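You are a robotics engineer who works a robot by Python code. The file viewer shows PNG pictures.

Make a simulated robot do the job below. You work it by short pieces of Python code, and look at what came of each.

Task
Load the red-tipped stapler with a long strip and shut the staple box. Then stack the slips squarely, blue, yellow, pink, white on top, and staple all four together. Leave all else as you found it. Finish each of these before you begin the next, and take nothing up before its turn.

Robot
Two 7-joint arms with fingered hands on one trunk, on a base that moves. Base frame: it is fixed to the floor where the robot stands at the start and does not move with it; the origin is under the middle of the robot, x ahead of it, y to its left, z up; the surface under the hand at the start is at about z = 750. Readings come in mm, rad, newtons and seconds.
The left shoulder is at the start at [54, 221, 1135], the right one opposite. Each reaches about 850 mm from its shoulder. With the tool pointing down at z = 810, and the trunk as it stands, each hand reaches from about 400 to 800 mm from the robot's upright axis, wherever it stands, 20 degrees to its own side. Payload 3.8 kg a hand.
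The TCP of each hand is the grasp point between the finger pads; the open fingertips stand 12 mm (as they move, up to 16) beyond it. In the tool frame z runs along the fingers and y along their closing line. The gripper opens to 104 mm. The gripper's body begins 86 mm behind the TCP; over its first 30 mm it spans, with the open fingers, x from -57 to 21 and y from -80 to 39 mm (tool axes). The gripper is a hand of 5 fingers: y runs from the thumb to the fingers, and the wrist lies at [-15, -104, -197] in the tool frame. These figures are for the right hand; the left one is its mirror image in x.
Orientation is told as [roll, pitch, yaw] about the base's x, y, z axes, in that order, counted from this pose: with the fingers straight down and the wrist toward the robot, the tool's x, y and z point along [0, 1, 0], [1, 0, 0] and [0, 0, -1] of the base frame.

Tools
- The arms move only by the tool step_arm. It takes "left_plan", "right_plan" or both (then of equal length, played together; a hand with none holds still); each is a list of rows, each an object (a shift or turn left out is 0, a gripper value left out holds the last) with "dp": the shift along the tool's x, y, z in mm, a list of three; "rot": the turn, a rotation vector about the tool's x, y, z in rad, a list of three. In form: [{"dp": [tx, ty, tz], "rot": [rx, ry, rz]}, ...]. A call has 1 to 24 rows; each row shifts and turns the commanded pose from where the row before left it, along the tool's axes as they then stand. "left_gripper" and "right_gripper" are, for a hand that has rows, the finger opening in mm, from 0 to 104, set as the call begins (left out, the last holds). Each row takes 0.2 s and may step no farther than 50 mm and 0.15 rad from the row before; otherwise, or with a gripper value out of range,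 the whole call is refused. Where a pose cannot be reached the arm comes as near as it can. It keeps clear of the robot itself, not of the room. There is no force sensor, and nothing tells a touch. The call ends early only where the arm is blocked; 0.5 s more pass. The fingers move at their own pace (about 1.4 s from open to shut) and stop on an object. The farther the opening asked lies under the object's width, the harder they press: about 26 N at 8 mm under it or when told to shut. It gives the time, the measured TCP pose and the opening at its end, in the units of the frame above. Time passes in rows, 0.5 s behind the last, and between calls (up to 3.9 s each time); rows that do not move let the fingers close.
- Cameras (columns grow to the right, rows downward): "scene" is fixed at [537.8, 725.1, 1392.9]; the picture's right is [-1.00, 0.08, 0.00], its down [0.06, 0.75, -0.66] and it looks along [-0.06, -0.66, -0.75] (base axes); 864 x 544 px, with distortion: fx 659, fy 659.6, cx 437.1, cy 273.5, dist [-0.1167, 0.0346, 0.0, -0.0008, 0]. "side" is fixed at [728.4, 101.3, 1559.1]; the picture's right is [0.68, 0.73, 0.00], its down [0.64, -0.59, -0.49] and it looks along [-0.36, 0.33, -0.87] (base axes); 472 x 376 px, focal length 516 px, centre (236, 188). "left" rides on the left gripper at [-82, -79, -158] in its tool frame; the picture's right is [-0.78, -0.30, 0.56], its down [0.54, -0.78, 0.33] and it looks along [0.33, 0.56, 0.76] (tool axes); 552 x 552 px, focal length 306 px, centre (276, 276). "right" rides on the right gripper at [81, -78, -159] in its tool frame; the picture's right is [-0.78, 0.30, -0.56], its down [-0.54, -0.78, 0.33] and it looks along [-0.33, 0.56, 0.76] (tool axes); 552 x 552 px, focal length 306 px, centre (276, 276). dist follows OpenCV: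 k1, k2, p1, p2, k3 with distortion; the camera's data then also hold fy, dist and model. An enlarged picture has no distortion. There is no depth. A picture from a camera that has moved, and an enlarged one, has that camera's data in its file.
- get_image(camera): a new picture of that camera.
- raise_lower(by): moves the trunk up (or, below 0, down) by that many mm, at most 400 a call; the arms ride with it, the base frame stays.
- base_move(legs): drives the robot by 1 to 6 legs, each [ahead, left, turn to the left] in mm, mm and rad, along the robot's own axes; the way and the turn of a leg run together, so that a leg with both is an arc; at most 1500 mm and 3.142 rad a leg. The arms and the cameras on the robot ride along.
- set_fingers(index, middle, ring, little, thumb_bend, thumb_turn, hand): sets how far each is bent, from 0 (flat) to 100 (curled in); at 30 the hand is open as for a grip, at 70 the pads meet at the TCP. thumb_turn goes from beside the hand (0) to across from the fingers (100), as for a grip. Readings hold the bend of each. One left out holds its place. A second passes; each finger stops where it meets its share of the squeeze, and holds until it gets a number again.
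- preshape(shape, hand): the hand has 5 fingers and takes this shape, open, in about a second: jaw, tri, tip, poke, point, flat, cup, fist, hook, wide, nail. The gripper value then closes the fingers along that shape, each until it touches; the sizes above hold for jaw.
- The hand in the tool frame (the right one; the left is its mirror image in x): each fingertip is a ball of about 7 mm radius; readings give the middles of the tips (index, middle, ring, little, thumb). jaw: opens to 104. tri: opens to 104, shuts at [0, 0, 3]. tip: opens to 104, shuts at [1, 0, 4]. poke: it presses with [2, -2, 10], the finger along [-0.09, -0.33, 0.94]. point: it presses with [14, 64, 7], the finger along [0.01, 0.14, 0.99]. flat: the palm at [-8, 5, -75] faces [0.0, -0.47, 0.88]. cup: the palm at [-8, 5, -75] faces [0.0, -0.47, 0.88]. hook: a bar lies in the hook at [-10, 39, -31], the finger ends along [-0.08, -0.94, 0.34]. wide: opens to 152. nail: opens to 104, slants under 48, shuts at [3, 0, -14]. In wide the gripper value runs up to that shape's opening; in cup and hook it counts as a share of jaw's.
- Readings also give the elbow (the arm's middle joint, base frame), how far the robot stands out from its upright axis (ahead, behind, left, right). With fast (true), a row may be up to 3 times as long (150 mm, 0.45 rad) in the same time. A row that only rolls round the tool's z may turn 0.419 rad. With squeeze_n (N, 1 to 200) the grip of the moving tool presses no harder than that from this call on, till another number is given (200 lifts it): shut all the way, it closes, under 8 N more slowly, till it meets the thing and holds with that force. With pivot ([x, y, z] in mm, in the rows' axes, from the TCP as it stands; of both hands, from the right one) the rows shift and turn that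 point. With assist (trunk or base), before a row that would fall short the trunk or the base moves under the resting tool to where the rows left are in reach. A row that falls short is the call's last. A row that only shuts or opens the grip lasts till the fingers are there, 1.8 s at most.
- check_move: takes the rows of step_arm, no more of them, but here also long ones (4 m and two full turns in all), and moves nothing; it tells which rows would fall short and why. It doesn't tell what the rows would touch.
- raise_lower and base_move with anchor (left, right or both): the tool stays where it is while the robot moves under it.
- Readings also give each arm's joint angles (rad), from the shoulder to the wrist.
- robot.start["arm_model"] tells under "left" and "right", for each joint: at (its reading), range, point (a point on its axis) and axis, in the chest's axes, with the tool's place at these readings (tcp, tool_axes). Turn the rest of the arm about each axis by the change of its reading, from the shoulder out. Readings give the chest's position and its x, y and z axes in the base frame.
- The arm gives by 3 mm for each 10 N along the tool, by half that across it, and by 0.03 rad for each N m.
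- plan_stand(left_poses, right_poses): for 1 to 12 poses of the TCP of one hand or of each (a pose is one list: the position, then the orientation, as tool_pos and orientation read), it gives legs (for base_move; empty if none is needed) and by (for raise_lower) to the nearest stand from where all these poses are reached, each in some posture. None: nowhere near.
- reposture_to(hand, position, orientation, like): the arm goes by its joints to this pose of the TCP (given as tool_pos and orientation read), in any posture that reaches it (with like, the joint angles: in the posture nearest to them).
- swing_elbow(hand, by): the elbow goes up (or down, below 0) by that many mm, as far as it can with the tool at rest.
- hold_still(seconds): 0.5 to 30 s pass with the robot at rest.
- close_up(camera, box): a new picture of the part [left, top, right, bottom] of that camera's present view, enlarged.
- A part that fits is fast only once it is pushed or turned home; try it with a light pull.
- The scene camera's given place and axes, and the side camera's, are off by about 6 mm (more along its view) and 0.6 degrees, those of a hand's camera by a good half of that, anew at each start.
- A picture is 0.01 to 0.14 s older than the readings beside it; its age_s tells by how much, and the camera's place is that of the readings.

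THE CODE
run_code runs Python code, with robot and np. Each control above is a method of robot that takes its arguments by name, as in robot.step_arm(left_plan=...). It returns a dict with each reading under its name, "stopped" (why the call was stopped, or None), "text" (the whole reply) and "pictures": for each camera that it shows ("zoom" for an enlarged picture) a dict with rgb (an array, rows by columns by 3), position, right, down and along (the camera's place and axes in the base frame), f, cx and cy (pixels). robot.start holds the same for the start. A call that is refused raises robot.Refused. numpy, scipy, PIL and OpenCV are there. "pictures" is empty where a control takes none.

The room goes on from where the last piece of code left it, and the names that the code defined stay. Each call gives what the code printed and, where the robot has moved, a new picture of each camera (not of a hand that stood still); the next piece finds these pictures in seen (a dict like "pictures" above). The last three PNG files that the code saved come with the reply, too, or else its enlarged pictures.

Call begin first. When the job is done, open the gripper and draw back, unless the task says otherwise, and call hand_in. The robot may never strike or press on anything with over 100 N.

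Request:
begin()

```text
The code runs in /workdir/runs/start0.
time: 0.0
left_tool_pos: [323.7, 391.9, 961.3]
left_orientation: [-0.003, 0.001, -0.002]
left_finger_gap: 103.5
left_shape: jaw
left_bend: [30.0, 30.0, 30.0, 30.0, 30.0, 97.0]
left_fingertips: [[-6.5, 58.2, 3.4], [11.0, 59.0, 3.2], [28.4, 59.6, 0.4], [43.3, 57.7, -18.4], [0.2, -58.9, 2.0]]
left_joint angles: [-0.22, 0.641, 0.942, 2.51, 1.1, -1.766, 0.101]
left_elbow: [-9.3, 413.7, 921.4]
right_tool_pos: [552.7, 17.7, 914.8]
right_orientation: [0.0, 0.0, -0.001]
right_finger_gap: 103.1
right_shape: jaw
right_bend: [30.0, 30.0, 30.0, 30.0, 30.0, 97.0]
right_fingertips: [[5.9, 57.8, 2.9], [-10.7, 59.5, 4.3], [-27.5, 59.2, -0.1], [-42.7, 56.6, -18.9], [0.2, -59.4, 2.4]]
right_joint angles: [0.881, 0.005, -0.677, 1.705, 0.056, -1.766, 0.686]
right_elbow: [266.4, -207.5, 932.0]
trunk travel left (down, up): [-214.0, 242.0]
robot x, y, heading: [-0.3, -0.7, -0.004]
stands out: [629.0, 316.0, 482.0, 300.0]
chest position: [15.4, 0.5, 1140.9]
chest axes: [[0.988, 0.0, -0.1542], [0.0, 1.0, -0.0001], [0.1542, 0.0001, 0.988]]
at 0 s; pictures: scene, right, left, side
```

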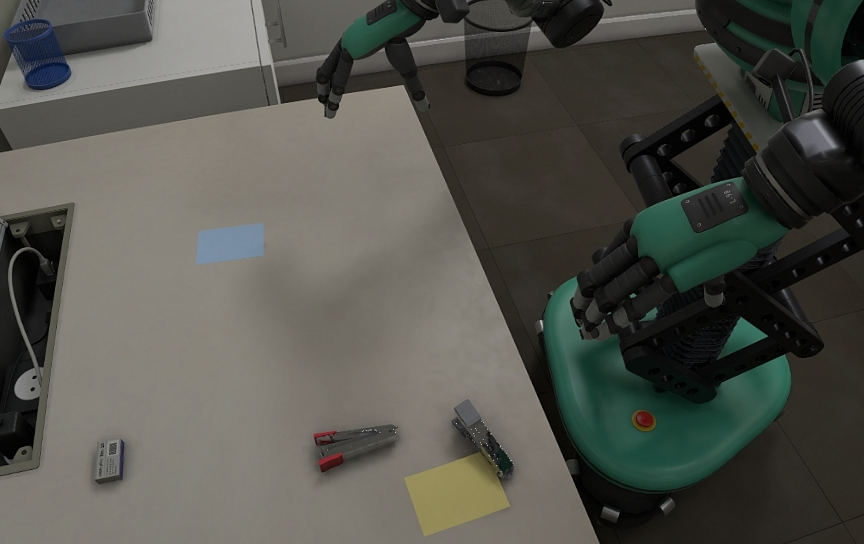

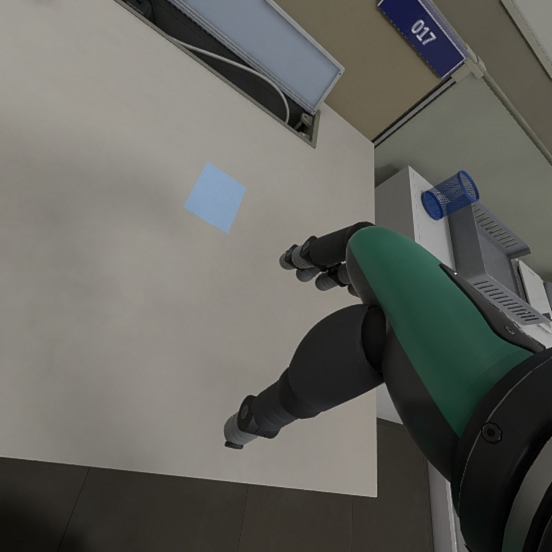

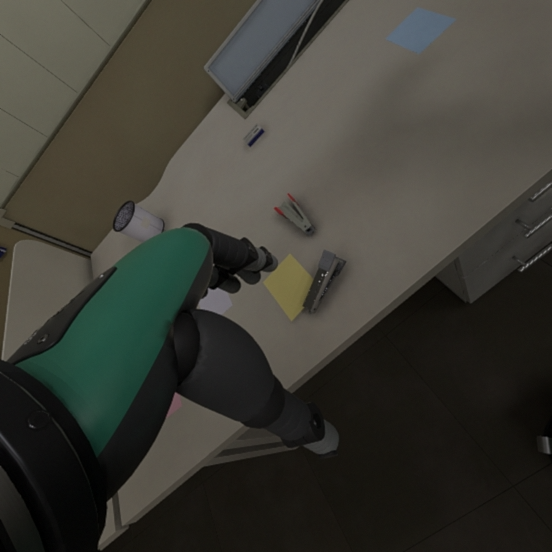

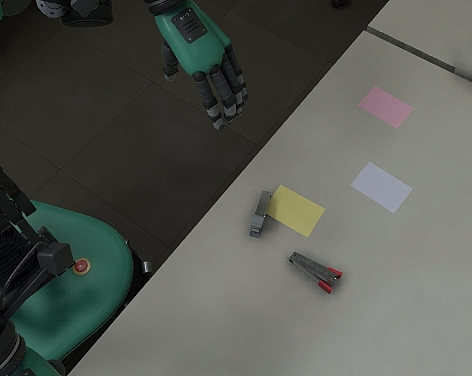

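```python
from PIL import Image
import cv2
print(robot.start.keys())
print(robot.start['arm_model'])
for k,v in robot.start['pictures'].items(): print(k,{a:b for a,b in v.items() if a!='rgb'})
a=robot.close_up(camera='scene',box=[290,390,530,540])
b=robot.close_up(camera='scene',box=[60,420,160,500])
c=robot.close_up(camera='side',box=[235,175,365,305])
print(a['text'])
```

```text
dict_keys(['stopped', 'text', 'time', 'left_tool_pos', 'left_orientation', 'left_finger_gap', 'left_shape', 'left_bend', 'left_fingertips', 'left_joint angles', 'left_elbow', 'right_tool_pos', 'right_orientation', 'right_finger_gap', 'right_shape', 'right_bend', 'right_fingertips', 'right_joint angles', 'right_elbow', 'trunk travel left (down, up)', 'robot x, y, heading', 'stands out', 'chest position', 'chest axes', 'pictures', 'arm_model'])
{'left': {'at': [-0.21991, 0.64001, 0.94195, 2.50996, 1.09991, -1.76575, 0.10193], 'range': [[-1.15192, 2.96706], [-0.40143, 2.56563], [-2.56563, 2.56563], [0.03491, 2.51327], [-2.86234, 2.86234], [-2.00713, 2.00713], [-3.00197, 3.00197]], 'point': [[39.7, 152.0, 0.2], [39.7, 221.0, 0.3], [24.4, 273.3, -68.3], [8.8, 414.6, -218.2], [78.8, 430.1, -136.1], [199.8, 408.0, 50.0], [239.2, 407.8, 11.6]], 'axis': [[0.0, -1.0, -0.0001], [0.976, 0.0, -0.218], [0.1749, -0.5972, 0.7828], [0.7128, -0.4717, -0.5191], [-0.5422, 0.099, -0.8344], [-0.0732, -0.9948, -0.0705], [-0.7162, 0.0032, 0.6979]], 'slides': [False, False, False, False, False, False, False], 'tcp': [332.9, 392.3, -129.0], 'tool_axes': [[0.0021, 1.0, -0.0024], [0.9884, -0.0017, 0.152], [0.152, -0.0027, -0.9884]]}, 'right': {'at': [0.88157, 0.00524, -0.67719, 1.70588, 0.0562, -1.7661, 0.68574], 'range': [[-1.15192, 2.96706], [-0.40143, 2.56563], [-2.56563, 2.56563], [0.03491, 2.51327], [-2.86234, 2.86234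], [-2.00713, 2.00713], [-3.00197, 3.00197]], 'point': [[39.7, -152.2, 0.2], [39.8, -221.2, 0.2], [107.4, -221.7, -55.5], [279.9, -204.2, -167.7], [345.4, -136.6, -112.6], [432.2, 2.0, 38.9], [471.7, 2.0, 0.6]], 'axis': [[0.0, -1.0, -0.0001], [-0.6358, 0.0001, -0.7718], [0.7718, -0.0051, -0.6358], [0.3953, -0.7793, 0.4862], [0.3895, 0.6216, 0.6797], [0.4414, -0.7736, 0.4545], [0.7174, 0.0001, -0.6966]], 'slides': [False, False, False, False, False, False, False], 'tcp': [565.7, 17.0, -139.9], 'tool_axes': [[-0.0004, 1.0, -0.0002], [0.9881, 0.0004, 0.1537], [0.1537, -0.0002, -0.9881]]}}
scene {'position': array([ 537.8,  725.1, 1392.9]), 'right': array([-0.9964,  0.0847,  0.    ]), 'down': array([ 0.0633,  0.7453, -0.6637]), 'along': array([-0.0562, -0.6613, -0.748 ]), 'f': 659.0, 'cx': 437.1, 'cy': 273.5, 'fy': 659.6, 'dist': array([-0.1167,  0.0346,  0.    , -0.0008,  0.    ]), 'model': 'radial', 'age_s': 0.09}
right {'position': array([ 475.2,   98.3, 1074.1]), 'right': array([ 0.2958, -0.7764,  0.5565]), 'down': array([-0.7772, -0.5343, -0.3323]), 'along': array([ 0.5553, -0.3342, -0.7616]), 'f': 305.7, 'cx': 276.0, 'cy': 276.0, 'age_s': 0.064}
left {'position': array([ 245.8,  312.7, 1119.6]), 'right': array([-0.2978, -0.777 , -0.5546]), 'down': array([-0.776 ,  0.5354, -0.3334]), 'along': array([ 0.556 ,  0.331 , -0.7624]), 'f': 305.7, 'cx': 276.0, 'cy': 276.0, 'age_s': 0.069}
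side {'position': array([ 728.4,  101.3, 1559.1]), 'right': array([0.6801, 0.7331, 0.    ]), 'down': array([ 0.6382, -0.5921, -0.4921]), 'along': array([-0.3607,  0.3346, -0.8706]), 'f': 516.5, 'cx': 236.0, 'cy': 188.0, 'age_s': 0.066}
3.49 times; it has an f, cx and cy of its own
at 0 s; pictures: 002_zoom.png, 003_zoom.png, 004_zoom.png
```

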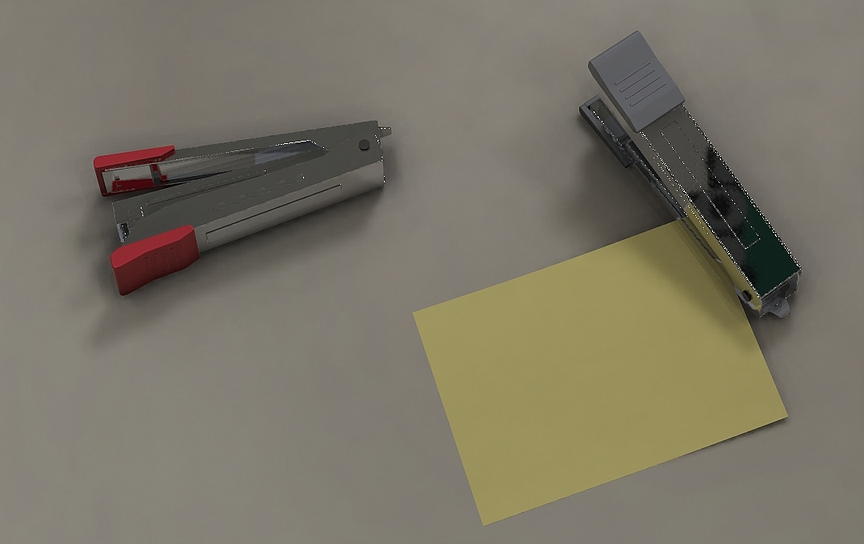

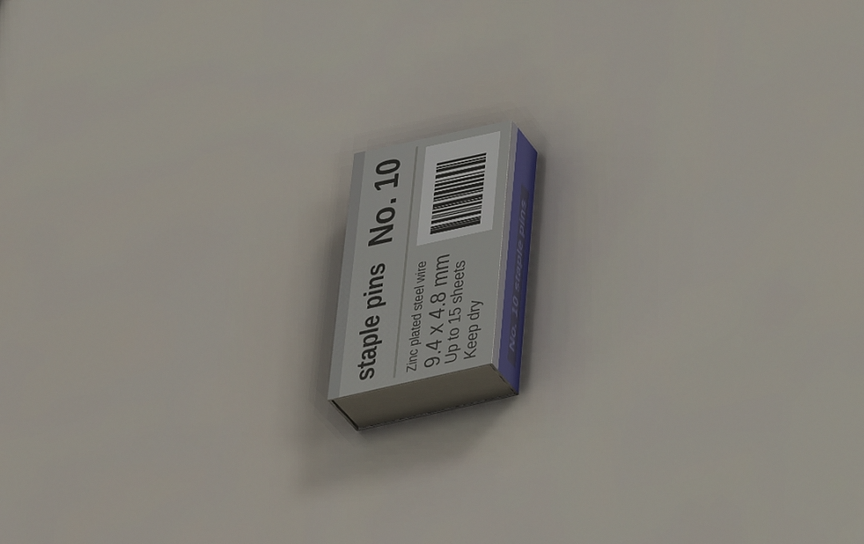

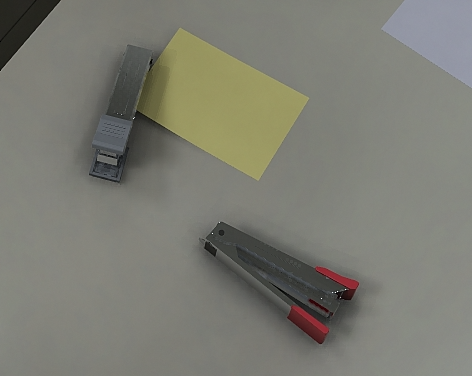

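```python
a=robot.close_up(camera='scene',box=[300,410,410,480])
b=robot.close_up(camera='side',box=[280,240,352,300])
c=robot.close_up(camera='left',box=[260,175,340,255])
print(a['pictures']['zoom'].keys())
```

```text
dict_keys(['position', 'right', 'down', 'along', 'f', 'cx', 'cy', 'age_s', 'rgb'])
at 0 s; pictures: 005_zoom.png, 006_zoom.png, 007_zoom.png
```

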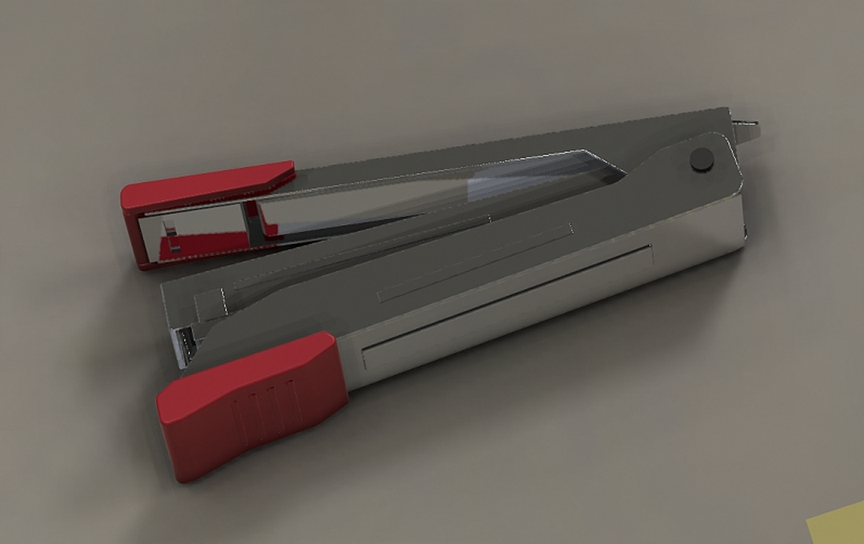

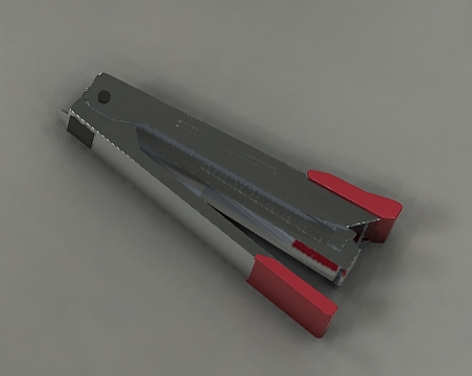

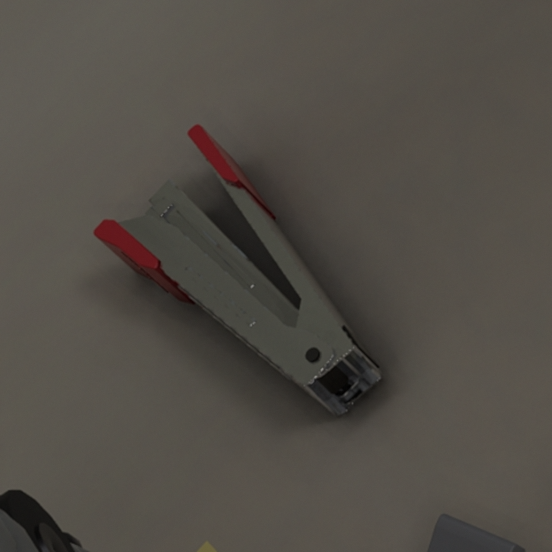

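```python
from scipy.spatial.transform import Rotation as Rot
np.set_printoptions(precision=2,suppress=True,linewidth=150)
def ray(c,u,v):
    if 'dist' in c and c.get('dist') is not None:
        K=np.array([[c['f'],0,c['cx']],[0,c.get('fy',c['f']),c['cy']],[0,0,1]])
        p=cv2.undistortPoints(np.array([[[u,v]]],float),K,np.array(c['dist']))[0,0]
    else: p=((u-c['cx'])/c['f'],(v-c['cy'])/c['f'])
    d=np.array(c['along'])+p[0]*np.array(c['right'])+p[1]*np.array(c['down'])
    return np.array(c['position'],float),d/np.linalg.norm(d)
def onz(c,u,v,z=750):
    o,d=ray(c,u,v); return o+d*(z-o[2])/d[2]
def proj(c,P):
    q=np.array(P,float)-c['position']; z=q@c['along']; x=q@c['right']/z; y=q@c['down']/z
    if c.get('dist') is not None:
        k1,k2,p1,p2,k3=c['dist']; r=x*x+y*y; s=1+k1*r+k2*r*r+k3*r**3
        x,y=x*s+2*p1*x*y+p2*(r+2*x*x), y*s+p1*(r+2*y*y)+2*p2*x*y
    return np.array([c['cx']+c['f']*x,c['cy']+c.get('fy',c['f'])*y])
def tri(*obs):
    A=np.zeros((3,3));b=np.zeros(3);L=[]
    for c,u,v in obs:
        o,d=ray(c,u,v);M=np.eye(3)-np.outer(d,d);A+=M;b+=M@o;L.append((o,M))
    P=np.linalg.solve(A,b)
    return P,np.array([np.linalg.norm(M@(P-o)) for o,M in L])
S0=robot.start['pictures']
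za,zb,zc=a['pictures']['zoom'],b['pictures']['zoom'],c['pictures']['zoom']
print('pin',tri((za,702,160),(zb,104,97),(zc,313,355)))
print('pin',tri((za,702,160),(zb,104,97)),tri((za,702,160),(zc,313,355)))
print('base tip',tri((za,123,190),(zb,336,306),(zc,196,127)))
print('top tip',tri((za,158,392),(zb,402,206),(zc,97,231)))
sc,sd=S0['scene'],S0['side']
for nm,c_,pts in [('blue',sc,[(197,231),(264,224),(264,255),(196,264)]),('yel',sc,[(405,478),(423,536),(510,506)]),('yel',sd,[(280,185),(325,209),(307,237)]),('white',sd,[(369,162),(412,189),(394,212),(351,185)]),('pink',sd,[(375,86),(414,108),(398,128),(359,105)]),('box',sc,[(110,462)]),('grey',sc,[(465,410),(505,468)]),('edge',sc,[(405,86),(598,540),(0,152)]),('edge',sd,[(366,30),(70,372)]),('blue',S0['right'],[(209,162),(247,188),(228,234),(184,207)])]:
    print(nm,[onz(c_,*p) for p in pts])
print(tri((sc,405,478),(sd,307,237),(S0['left'],291,254)))
print(tri((sc,423,536),(sd,325,209),(S0['left'],263,283)))
```

```text
pin (array([557.03, 390.48, 762.39]), array([4.39, 1.74, 4.35]))
pin (array([559.13, 389.44, 768.61]), array([0.4, 0.4])) (array([556.24, 389.73, 762.37]), array([4.26, 4.26]))
base tip (array([637.02, 390.59, 765.09]), array([5.16, 2.65, 4.93]))
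top tip (array([630.34, 422.91, 765.92]), array([6.56, 2.69, 6.5 ]))
blue [array([818.99,  48.61, 750.  ]), array([724.69,  43.19, 750.  ]), array([719.15, 103.76, 750.  ]), array([810.18, 112.38, 750.  ])]
yel [array([546.31, 434.79, 750.  ]), array([532.14, 496.89, 750.  ]), array([442.81, 474.13, 750.  ])]
yel [array([442.64, 474.73, 750.  ]), array([530.75, 498.17, 750.  ]), array([546.11, 435.78, 750.  ])]
white [array([520.15, 630.46, 750.  ]), array([609.83, 642.77, 750.  ]), array([617.02, 582.47, 750.  ]), array([529.81, 568.69, 750.  ])]
pink [array([410.68, 780.05, 750.  ]), array([499.06, 792.84, 750.  ]), array([508.06, 731.24, 750.  ]), array([420.41, 719.05, 750.  ])]
box [array([861.26, 395.79, 750.  ])]
grey [array([475.78, 360.4 , 750.  ]), array([441.8 , 432.77, 750.  ])]
edge [array([ 508.47, -288.95,  750.  ]), array([361.96, 517.2 , 750.  ]), array([1188.99, -173.02,  750.  ])]
edge [array([296.07, 888.13, 750.  ]), array([456.16,  14.7 , 750.  ])]
blue [array([808.11, 113.32, 750.  ]), array([813.83,  50.17, 750.  ]), array([723.58,  42.27, 750.  ]), array([718.71, 105.91, 750.  ])]
(array([543.88, 436.35, 744.03]), array([4.6 , 2.02, 4.45]))
(array([528.52, 499.64, 744.42]), array([5.71, 1.49, 5.76]))
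at 0 s; pictures: none, as the robot has not moved
```

```python
print([onz(sd,*p)[:2] for p in [(0,376),(236,376),(472,376),(472,188),(472,0)]])
print([onz(sc,*p)[:2] for p in [(0,544),(432,544),(600,544),(0,272)]])
a=robot.close_up(camera='left',box=[230,112,280,162])
b=robot.close_up(camera='left',box=[270,235,370,335])
c=robot.close_up(camera='scene',box=[80,432,140,490])
print([m for m in dir(robot) if not m.startswith('_')])
```

```text
[array([389.91, -65.1 ]), array([629.43, 193.09]), array([868.95, 451.27]), array([681.98, 723.57]), array([ 398.15, 1136.94])]
[array([956.46, 480.57]), array([524.  , 505.51]), array([360.89, 521.3 ]), array([1086.4 ,  103.22])]
['Refused', 'start']
at 0 s; pictures: 008_zoom.png, 009_zoom.png, 010_zoom.png
```

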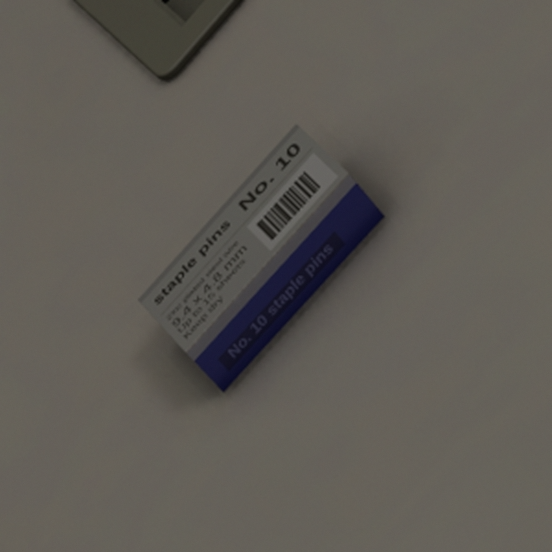

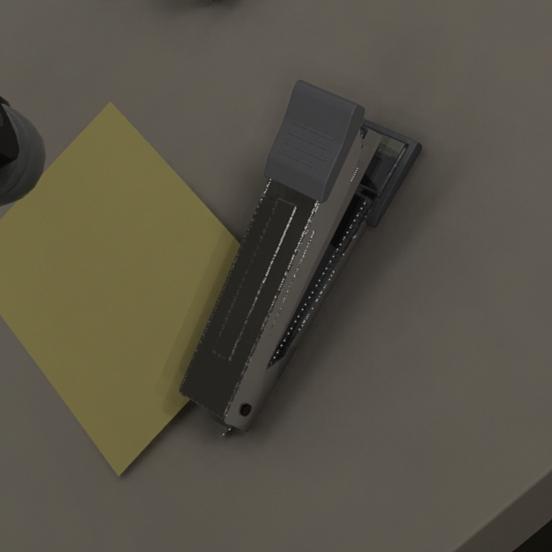

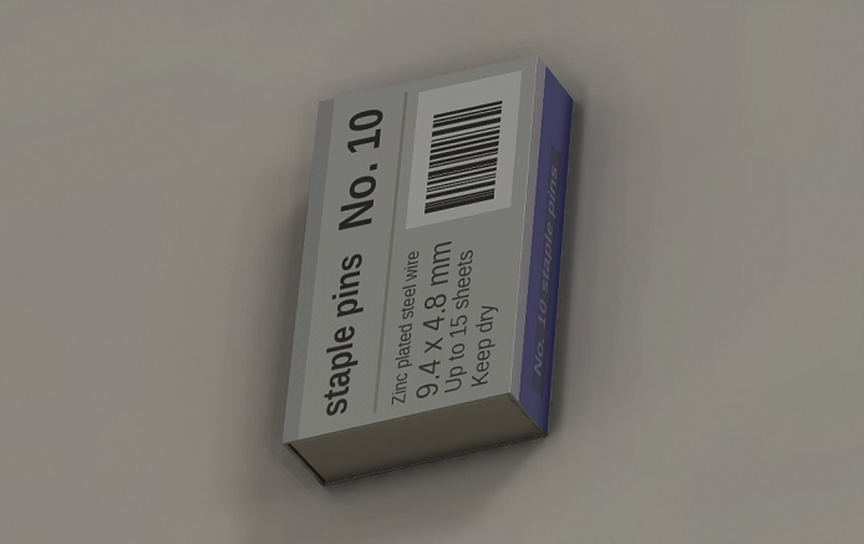

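```python
R0=np.array([[0,1,0],[1,0,0],[0,0,-1]],float).T
def o2R(o): return Rot.from_euler('xyz',o).as_matrix()@R0
def R2o(R): return Rot.from_matrix(R@R0.T).as_euler('xyz')
def Rz(a): return Rot.from_rotvec([0,0,a]).as_matrix()
def Rax(ax,a): ax=np.array(ax,float); return Rot.from_rotvec(ax/np.linalg.norm(ax)*a).as_matrix()
ST={'last':robot.start}
def upd(r):
    ST['last']=r
    if r.get('stopped'): print('STOPPED:',r['stopped'])
    return r
def pose(h): r=ST['last']; return np.array(r[h+'_tool_pos'],float),o2R(r[h+'_orientation'])
def tips(h):
    p,R=pose(h); return p+np.array(ST['last'][h+'_fingertips'])@R.T
def stat(hs=('left','right')):
    r=ST['last']
    if isinstance(hs,str): hs=[hs]
    for h in hs:
        print(h,r[h+'_tool_pos'],r[h+'_orientation'],'gap',r[h+'_finger_gap'],r[h+'_shape'],r[h+'_bend'],'q',r[h+'_joint angles'],'elb',r[h+'_elbow'])
    print('base',r['robot x, y, heading'],'chest',r['chest position'],'t',r['time'])
r=upd(robot.base_move(legs=[[0,220,0],[0,0,0.18]]))
print(r['text'])
```

```text
time: 2.7
left_tool_pos: [249.1, 664.5, 961.6]
left_orientation: [-0.003, 0.001, 0.176]
left_finger_gap: 103.5
left_shape: jaw
left_bend: [30.0, 30.0, 30.0, 30.0, 30.0, 97.0]
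left_fingertips: [[-6.5, 58.2, 3.4], [11.0, 59.0, 3.2], [28.4, 59.6, 0.4], [43.3, 57.7, -18.4], [0.2, -58.9, 2.0]]
left_joint angles: [-0.22, 0.639, 0.942, 2.51, 1.1, -1.765, 0.101]
left_elbow: [-86.6, 624.7, 924.7]
right_tool_pos: [541.3, 335.9, 915.3]
right_orientation: [-0.001, 0.0, 0.179]
right_finger_gap: 103.1
right_shape: jaw
right_bend: [30.0, 30.0, 30.0, 30.0, 30.0, 97.0]
right_fingertips: [[5.9, 57.8, 2.9], [-10.7, 59.5, 4.3], [-27.5, 59.2, -0.1], [-42.7, 56.6, -18.9], [0.2, -59.4, 2.4]]
right_joint angles: [0.881, 0.005, -0.677, 1.705, 0.056, -1.766, 0.686]
right_elbow: [297.5, 70.1, 935.9]
trunk travel left (down, up): [-214.0, 242.0]
robot x, y, heading: [-1.0, 222.0, 0.176]
stands out: [629.0, 338.0, 481.0, 347.0]
chest position: [15.1, 224.0, 1141.4]
chest axes: [[0.9721, 0.1764, -0.1544], [-0.1785, 0.9839, 0.0004], [0.152, 0.0272, 0.988]]
at 3 s; pictures: scene, right, left, side
```

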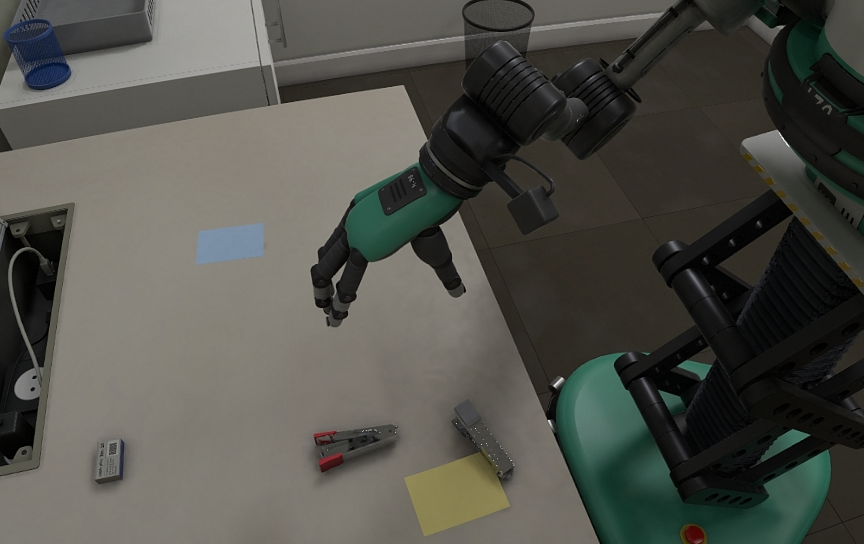

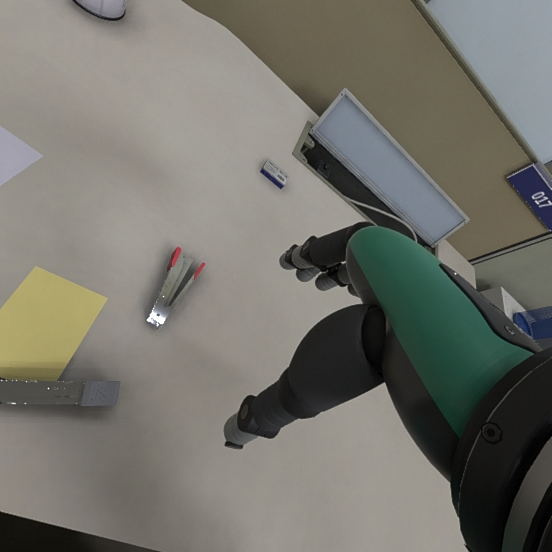

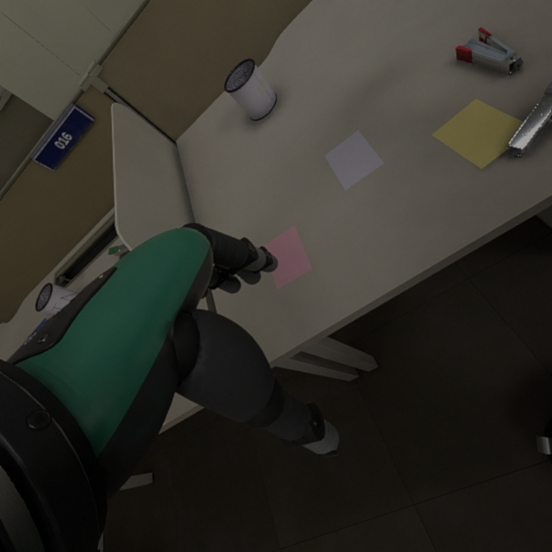

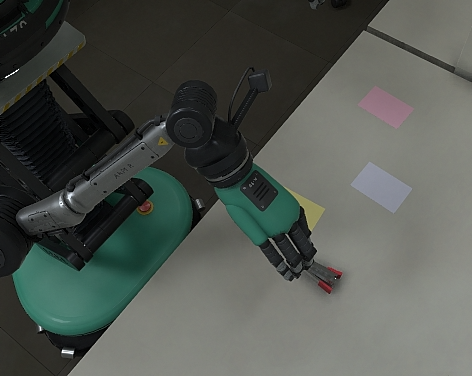

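```python
def save(imgs,name,scale=1.0):
    hs=max(i.shape[0] for i in imgs)
    out=np.hstack([np.pad(i,((0,hs-i.shape[0]),(0,0),(0,0))) for i in imgs])
    if scale!=1: out=cv2.resize(out,None,fx=scale,fy=scale,interpolation=cv2.INTER_AREA)
    Image.fromarray(out.astype(np.uint8)).save(name)
def zoom(cam,P,half=40,aspect=1.0):
    c=robot.get_image(camera=cam)['pictures'][cam]
    u,v=proj(c,P); d=np.linalg.norm(np.array(P)-c['position']); hp=half*c['f']/((np.array(P)-c['position'])@c['along'])
    H,W=c['rgb'].shape[:2]
    hx=hp*W/H if aspect is None else hp*aspect
    box=[max(0,u-hx),max(0,v-hp),min(W,u+hx),min(H,v+hp)]
    return robot.close_up(camera=cam,box=[int(round(x)) for x in box])['pictures']['zoom']
def grip(h,g,n=1,**k):
    return upd(robot.step_arm(**{h+'_plan':[{'dp':[0,0,0]}]*n,h+'_gripper':float(g)},**k))
ims=[]
for shp in ['tip','nail']:
    r=upd(robot.preshape(shape=shp,hand='right'))
    print(shp,r['right_finger_gap'],r['right_bend'],r['right_fingertips'])
    for g in [60,45,30,20,12,5,0]:
        r=grip('right',g)
        print(shp,g,r['right_finger_gap'],r['right_bend'],r['right_fingertips'])
        if g==12:
            p,R=pose('right')
            z1=zoom('scene',p+R@[0,0,-40],80); z2=zoom('right',p+R@[0,0,-10],60)
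            save([z1['rgb'],z2['rgb']],shp+'.png')
```

```text
tip 97.9 [31.0, 90.0, 93.0, 93.0, 33.0, 97.0] [[0.4, 57.4, 1.4], [-9.2, -3.7, -43.6], [-24.6, -6.4, -52.6], [-37.3, -8.8, -57.0], [0.2, -59.4, 2.4]]
tip 60 60.2 [47.0, 93.0, 95.0, 96.0, 46.0, 100.0] [[0.1, 37.4, 3.6], [-9.8, -3.5, -47.2], [-24.6, -7.9, -54.3], [-36.8, -8.0, -61.5], [0.5, -38.3, 3.2]]
tip 45 43.9 [52.0, 93.0, 95.0, 96.0, 53.0, 100.0] [[-0.1, 28.7, 4.0], [-9.8, -3.5, -47.2], [-25.7, -7.3, -55.1], [-35.9, -8.3, -61.4], [0.5, -28.3, 2.5]]
tip 30 28.4 [59.0, 93.0, 95.0, 96.0, 59.0, 100.0] [[-0.6, 21.5, 3.5], [-9.8, -3.5, -47.2], [-25.3, -6.6, -54.8], [-35.9, -8.3, -61.4], [-0.1, -21.8, 3.0]]
tip 20 21.5 [62.0, 93.0, 95.0, 96.0, 62.0, 100.0] [[-0.5, 17.3, 3.7], [-9.8, -3.5, -47.2], [-25.3, -6.6, -54.8], [-35.9, -8.3, -61.4], [0.4, -16.9, 2.9]]
tip 12 9.2 [65.0, 93.0, 95.0, 96.0, 67.0, 100.0] [[0.7, 12.8, 4.3], [-9.8, -3.5, -47.2], [-25.4, -6.7, -56.3], [-35.9, -8.3, -61.4], [-0.7, -12.7, 2.8]]
tip 5 2.7 [66.0, 93.0, 95.0, 96.0, 69.0, 100.0] [[0.8, 10.3, 4.7], [-9.8, -3.5, -47.2], [-25.6, -7.3, -55.4], [-36.9, -7.7, -62.1], [-0.8, -9.7, 2.8]]
tip 0 0.0 [70.0, 94.0, 96.0, 97.0, 70.0, 100.0] [[1.9, 4.1, 4.1], [-8.3, -4.2, -49.1], [-25.2, -7.2, -57.1], [-37.2, -7.9, -64.8], [0.3, -5.7, 3.3]]
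nail 94.7 [35.0, 93.0, 96.0, 97.0, 34.0, 98.0] [[-0.5, 48.6, 5.1], [-8.7, -4.5, -46.5], [-24.9, -7.2, -56.1], [-37.2, -7.9, -64.8], [0.3, -52.7, 2.8]]
nail 60 60.3 [50.0, 93.0, 95.0, 96.0, 38.0, 100.0] [[0.7, 37.4, -5.3], [-8.7, -4.5, -46.5], [-25.8, -6.8, -55.6], [-36.0, -8.0, -61.5], [-0.4, -38.3, -6.0]]
nail 45 44.5 [62.0, 93.0, 95.0, 96.0, 40.0, 100.0] [[1.4, 29.8, -13.7], [-8.7, -4.5, -46.5], [-25.8, -6.8, -55.6], [-37.4, -7.7, -62.8], [1.0, -29.8, -15.2]]
nail 30 30.4 [70.0, 93.0, 95.0, 96.0, 50.0, 100.0] [[1.5, 22.2, -13.8], [-8.7, -4.5, -46.5], [-25.8, -6.8, -55.6], [-36.0, -8.1, -62.1], [1.9, -23.0, -15.2]]
nail 20 19.7 [72.0, 93.0, 95.0, 96.0, 50.0, 100.0] [[2.6, 16.9, -13.3], [-8.7, -4.5, -46.5], [-25.8, -6.8, -55.6], [-37.5, -8.4, -62.3], [1.5, -18.4, -15.2]]
nail 12 11.7 [74.0, 93.0, 95.0, 96.0, 50.0, 100.0] [[2.7, 13.7, -14.0], [-8.7, -4.5, -46.5], [-25.8, -6.8, -55.6], [-37.5, -8.4, -62.3], [3.1, -13.3, -14.8]]
nail 5 2.6 [76.0, 94.0, 96.0, 97.0, 100.0, 100.0] [[4.0, 7.6, -15.1], [-8.8, -4.7, -48.6], [-25.2, -7.3, -57.1], [-37.6, -7.4, -62.3], [2.5, -8.1, -15.4]]
nail 0 0.0 [76.0, 93.0, 96.0, 97.0, 52.0, 100.0] [[3.8, 5.6, -13.6], [-8.6, -4.0, -47.5], [-24.6, -7.2, -56.3], [-35.7, -7.8, -63.1], [1.3, -6.1, -15.1]]
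at 21 s; pictures: scene, right, side, tip.png, nail.png
```

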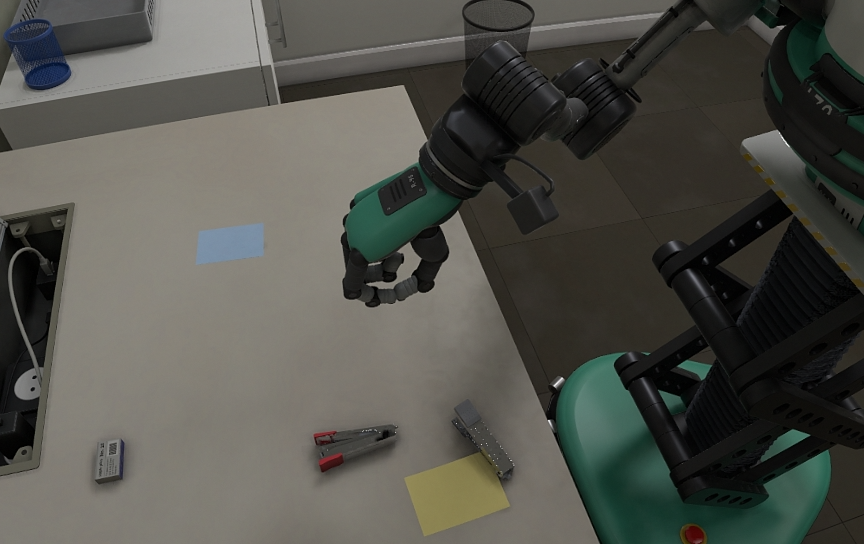

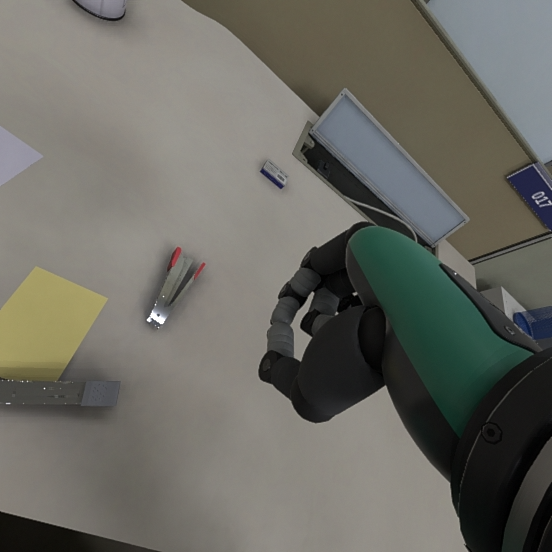

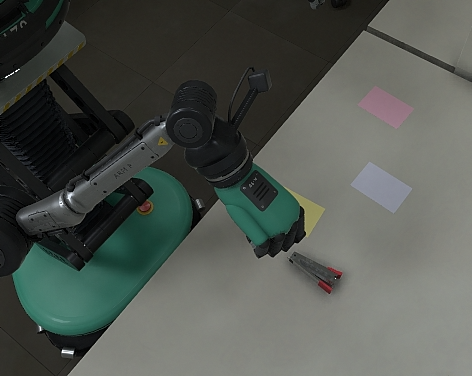

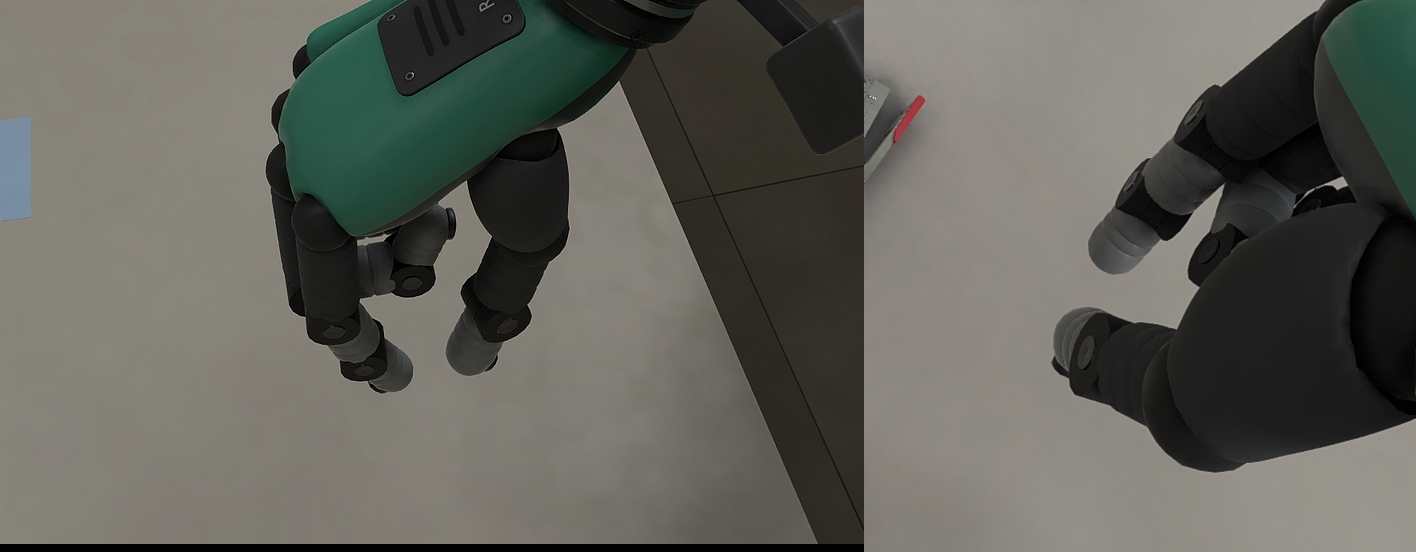

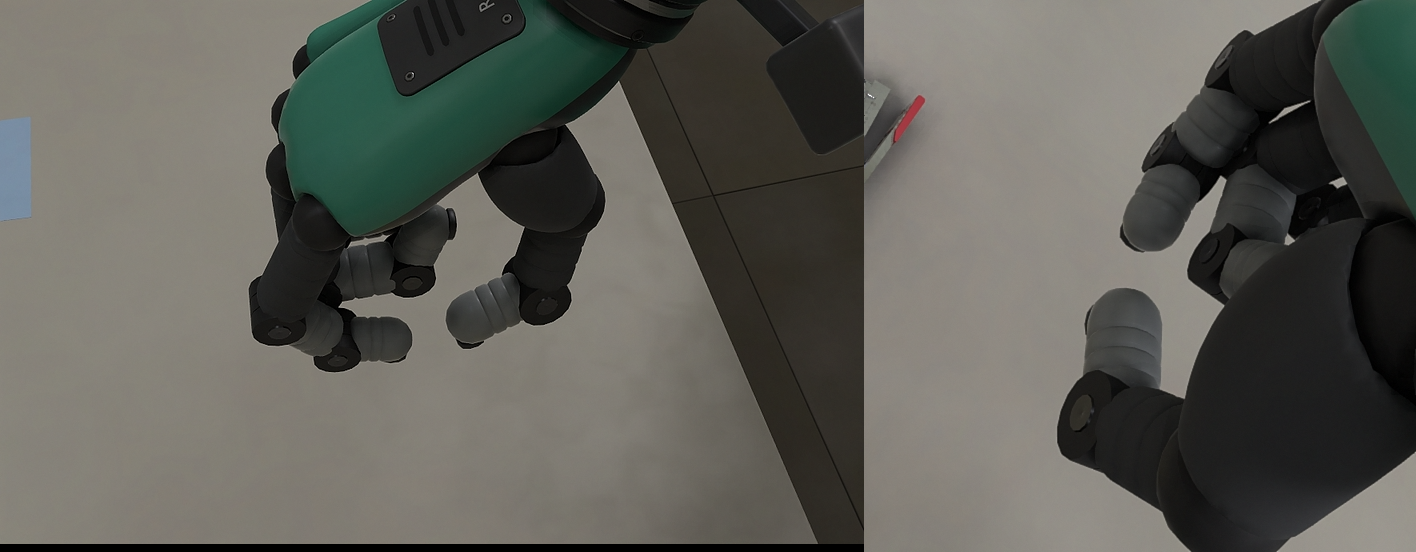

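```python
from scipy.ndimage import map_coordinates, gaussian_filter
from scipy.optimize import least_squares
def rows_between(p0,Ra,p1,Rb,n):
    rv=Rot.from_matrix(Ra.T@Rb).as_rotvec()/n
    rows=[];R=Ra.copy();dR=Rot.from_rotvec(rv).as_matrix()
    for i in range(n):
        rows.append({'dp':(R.T@(p1-p0)/n).tolist(),'rot':rv.tolist()}); R=R@dR
    return rows
def nrows(p0,Ra,p1,Rb,v,w):
    return int(max(1,np.ceil(np.linalg.norm(p1-p0)/v),np.ceil(Rot.from_matrix(Ra.T@Rb).magnitude()/w)))
def plan_path(h,wps,v=30,w=0.12,start=None):
    p,R=pose(h) if start is None else start
    rows=[]
    for wp in wps:
        p1=p if wp[0] is None else np.array(wp[0],float); R1=R if wp[1] is None else wp[1]
        vv=wp[2] if len(wp)>2 else v
        rows+=rows_between(p,R,p1,R1,nrows(p,R,p1,R1,vv,w)); p,R=p1,R1
    return rows
def run_rows(h,rows,g=None,**k):
    for i in range(0,len(rows),24):
        kw={h+'_plan':rows[i:i+24]}
        if g is not None and i==0: kw[h+'_gripper']=float(g)
        r=upd(robot.step_arm(**kw,**k))
        if r.get('stopped'): break
    return r
def move(h,p=None,R=None,v=30,w=0.12,g=None,**k):
    r=run_rows(h,plan_path(h,[(p,R)],v,w),g,**k)
    pm,Rm=pose(h)
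    e=0 if p is None else np.linalg.norm(pm-p); a=0 if R is None else Rot.from_matrix(Rm.T@R).magnitude()
    if e>3 or a>0.03: print('move off by',round(e,1),round(a,3))
    return r
def rel(h,d,v=10,g=None,**k):
    p,R=pose(h); return run_rows(h,plan_path(h,[(p+np.array(d,float),R)],v),g,**k)
def check(h,wps):
    p,R=pose(h);rows=[]
    for wp in wps:
        p1=np.array(wp[0],float);R1=wp[1]; rows+=rows_between(p,R,p1,R1,1);p,R=p1,R1
    return robot.check_move(**{h+'_plan':rows})['text']
def O(r=0,p=0,y=0): return o2R([r,p,y])
SL={'blue':[[816,49],[724,43],[719,105],[809,113]],'yellow':[[546,435],[531,497],[442.7,474.4],[457.5,412.5]],'white':[[520,630.5],[610,643],[617,582],[529.5,569]],'pink':[[410.7,780],[499,793],[508,731],[420,719]]}
def fit_edge(img,a,b,cen,col,search=7,n=40):
    a=np.array(a);b=np.array(b);t=(b-a)/np.linalg.norm(b-a);nn=np.array([-t[1],t[0]])
    if nn@(a-cen)<0: nn=-nn
    s=np.arange(-search,search+.01,0.25);pts=[]
    H,W=img.shape[:2]
    for f in np.linspace(0.1,0.9,n):
        c=a+(b-a)*f;q=c+s[:,None]*nn
        if q.min()<1 or q[:,0].max()>W-2 or q[:,1].max()>H-2: continue
        pr=map_coordinates(img,[q[:,1],q[:,0]],order=1)
        g=-(pr[4:]-pr[:-4]);i=np.argmax(g)
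        if g[i]<col or i<4 or i>len(g)-5: continue
        wv=np.maximum(g[i-4:i+5]-0.3*g[i],0)
        pts.append(c+nn*(s[2:-2][i-4:i+5]@wv/wv.sum()))
    if len(pts)<12: return None
    pts=np.array(pts);best=None;rng=np.random.default_rng(0)
    for it in range(60):
        i,j=rng.choice(len(pts),2,replace=False);d=pts[j]-pts[i];d/=np.linalg.norm(d)+1e-9
        if abs(d@t)<0.98: continue
        m=np.abs((pts-pts[i])@[-d[1],d[0]])<0.4
        if best is None or m.sum()>best.sum(): best=m
    if best is None or best.sum()<16: return None
    P=pts[best];m=P.mean(0);d=np.linalg.svd(P-m)[2][0]
    return m,d,best.sum()
def chan(rgb,name):
    f=gaussian_filter(rgb.astype(float),(0.6,0.6,0));s=f.sum(2)+1
    if name=='yellow': return (f[...,1]-f[...,2])
    if name=='pink': return (f[...,0]-f[...,1])
    return (f[...,2]-f[...,0])
def slip_corners(c,name,P=None,search=7):
    P=[np.r_[q,750][:3] for q in (SL[name] if P is None else P)]
    if any((q-c['position'])@c['along']<50 for q in P): return {}
    uv=np.array([proj(c,q) for q in P])-0.5;img=chan(c['rgb'],name);cen=uv.mean(0)
    E=[fit_edge(img,uv[i],uv[(i+1)%4],cen,2.5,search) for i in range(4)];out={}
    for i in range(4):
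        e1,e2=E[i-1],E[i]
        if e1 is None or e2 is None: continue
        s=np.linalg.solve(np.c_[e1[1],-e2[1]],e2[0]-e1[0]);out[i]=e1[0]+s[0]*e1[1]+0.5
    return out
CAL=[]
def cal_shot(h):
    c=robot.get_image(camera=h)['pictures'][h];p,R=pose(h)
    obs={n:slip_corners(c,n) for n in SL}
    CAL.append(dict(h=h,c=c,p=p,R=R,obs=obs));print(h,p,{n:len(o) for n,o in obs.items()})
upd(robot.preshape(shape='tip',hand='right'));grip('right',20)
cal_shot('right');cal_shot('left')
for p,o in [([480,380,900],[0,0,0.6]),([500,400,900],[0,0,1.2]),([560,380,900],[0,0.4,1.3]),([520,350,920],[0.4,0,0.9]),([520,300,900],[0.4,-0.3,0.5]),([600,50,880],[0,0,0]),([680,30,860],[0,0.3,0.6]),([660,-20,870],[0.4,0,0.8]),([620,60,880],[-0.1,-0.3,-0.2])]:
    t=check('right',[(p,O(*o))])
    print(t[:200])
```

```text
right [541.1 335.9 915.4] {'blue': 0, 'yellow': 2, 'white': 1, 'pink': 0}
left [249.2 664.8 961.5] {'blue': 0, 'yellow': 4, 'white': 4, 'pink': 1}
every row is in reach
right fingertips at the last pose, as now bent (base frame): [[490.0, 389.0, 897.0], [481.0, 371.0, 947.0], [488.0, 356.0, 956.0], [493.0, 346.0, 962.0], [466.0, 371.0, 898.0]]
every row is in reach
right fingertips at the last pose, as now bent (base frame): [[503.0, 413.0, 897.0], [506.0, 394.0, 947.0], [520.0, 385.0, 956.0], [530.0, 380.0, 962.0], [494.0, 386.0, 898.0]]
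every row is in reach
right fingertips at the last pose, as now bent (base frame): [[561.0, 391.0, 892.0], [572.0, 392.0, 945.0], [588.0, 389.0, 954.0], [599.0, 387.0, 960.0], [555.0, 366.0, 904.0]]
every row is in reach
right fingertips at the last pose, as now bent (base frame): [[526.0, 362.0, 918.0], [538.0, 331.0, 960.0], [550.0, 317.0, 962.0], [559.0, 309.0, 963.0], [509.0, 338.0, 918.0]]
every row is in reach
right fingertips at the last pose, as now bent (base frame): [[530.0, 309.0, 902.0], [519.0, 270.0, 937.0], [524.0, 252.0, 938.0], [529.0, 240.0, 939.0], [506.0, 294.0, 894.0]]
every row is in reach
right fingertips at the last pose, as now bent (base frame): [[613.0, 51.0, 878.0], [596.0, 42.0, 928.0], [593.0, 26.0, 937.0], [592.0, 15.0, 943.0], [584.0, 50.0, 879.0]]
every row is in reach
right fingertips at the last pose, as now bent (base frame): [[689.0, 38.0, 854.0], [693.0, 29.0, 907.0], [702.0, 16.0, 916.0], [709.0, 7.0, 922.0], [667.0, 22.0, 864.0]]
every row is in reach
right fingertips at the last pose, as now bent (base frame): [[667.0, -9.0, 868.0], [676.0, -41.0, 911.0], [687.0, -56.0, 913.0], [695.0, -65.0, 914.0], [648.0, -30.0, 869.0]]
every row is in reach
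right fingertips at the last pose, as now bent (base frame): [[633.0, 59.0, 882.0], [601.0, 60.0, 925.0], [592.0, 46.0, 934.0], [587.0, 37.0, 941.0], [605.0, 63.0, 874.0]]
at 25 s; pictures: scene, right, side
```

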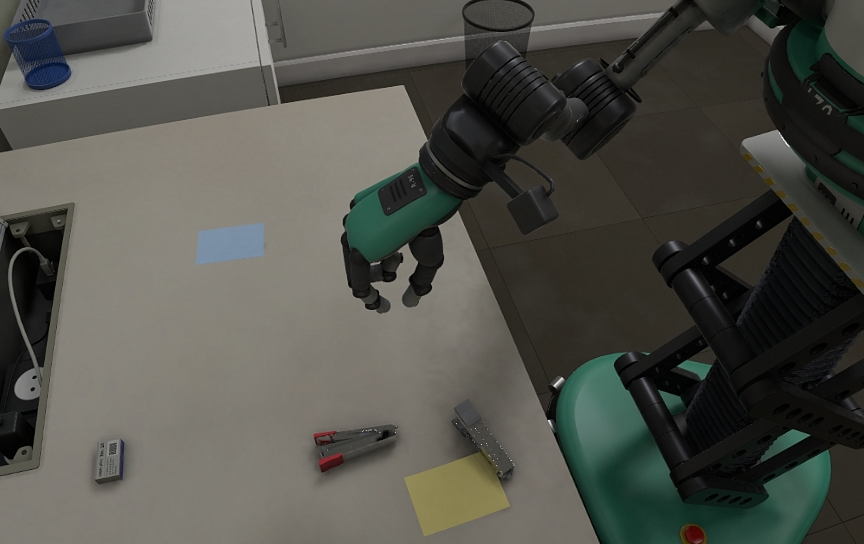

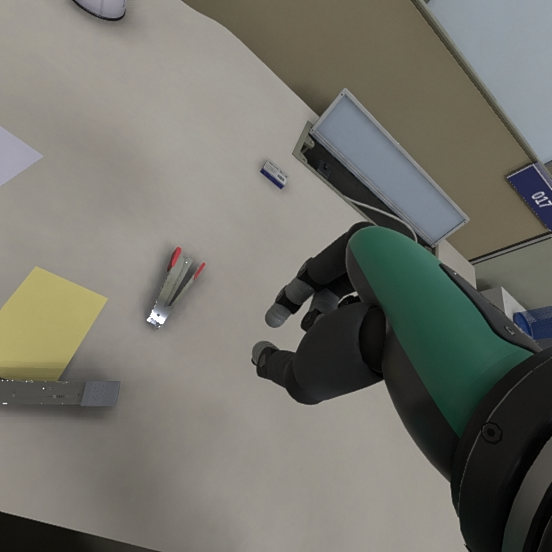

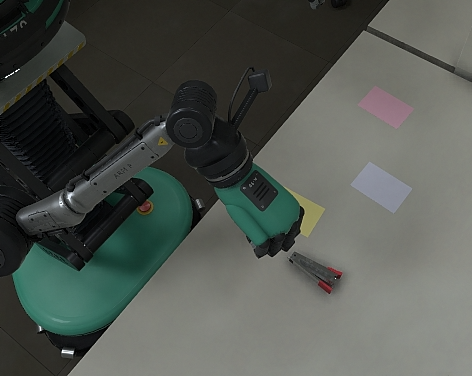

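```python
for p,o in [([480,380,900],[0,0,0.6]),([500,400,900],[0,0,1.2]),([560,380,900],[0,0.4,1.3]),([520,350,920],[0.4,0,0.9]),([520,300,900],[0.4,-0.3,0.5]),([480,440,870],[0,0,0.3]),([600,50,880],[0,0,0]),([680,30,860],[0,0.3,0.6]),([660,-20,870],[0.4,0,0.8]),([620,60,880],[-0.1,-0.3,-0.2]),([690,30,870],[0,0,0.2])]:
    move('right',np.array(p,float),O(*o),v=40); upd(robot.hold_still(seconds=0.5)); cal_shot('right')
move('right',np.array([520,-60,900.]),O(0,0,0.18),v=40)
stat()
```

```text
right [478.8 378.7 899.8] {'blue': 0, 'yellow': 4, 'white': 4, 'pink': 1}
right [500.6 402.3 899.3] {'blue': 0, 'yellow': 2, 'white': 4, 'pink': 4}
right [561.1 379.7 899.5] {'blue': 0, 'yellow': 4, 'white': 4, 'pink': 0}
right [520.1 349.9 921. ] {'blue': 0, 'yellow': 4, 'white': 4, 'pink': 4}
right [519.1 300.7 897.6] {'blue': 0, 'yellow': 2, 'white': 4, 'pink': 0}
right [479.5 439.5 871.8] {'blue': 0, 'yellow': 4, 'white': 4, 'pink': 0}
right [601.8  50.6 879.4] {'blue': 4, 'yellow': 0, 'white': 0, 'pink': 0}
right [679.2  30.  859.9] {'blue': 4, 'yellow': 0, 'white': 0, 'pink': 0}
right [660.7 -19.2 868.5] {'blue': 1, 'yellow': 1, 'white': 4, 'pink': 0}
right [619.8  60.6 881.7] {'blue': 4, 'yellow': 0, 'white': 0, 'pink': 0}
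right [688.8  29.5 869.5] {'blue': 4, 'yellow': 0, 'white': 0, 'pink': 0}
left [249.8, 663.8, 962.3] [-0.003, 0.001, 0.174] gap 103.5 jaw [30.0, 30.0, 30.0, 30.0, 30.0, 97.0] q [-0.22, 0.641, 0.942, 2.51, 1.1, -1.766, 0.101] elb [-83.9, 625.1, 925.2]
right [521.2, -61.4, 901.9] [0.001, 0.004, 0.177] gap 18.9 tip [62.0, 93.0, 95.0, 96.0, 63.0, 100.0] q [-0.051, 1.126, 0.304, 2.154, 0.979, -1.276, 0.421] elb [145.1, -250.7, 1014.9]
base [-1.0, 222.0, 0.174] chest [14.7, 224.1, 1139.9] t 51.4
at 51 s; pictures: scene, right, side
```

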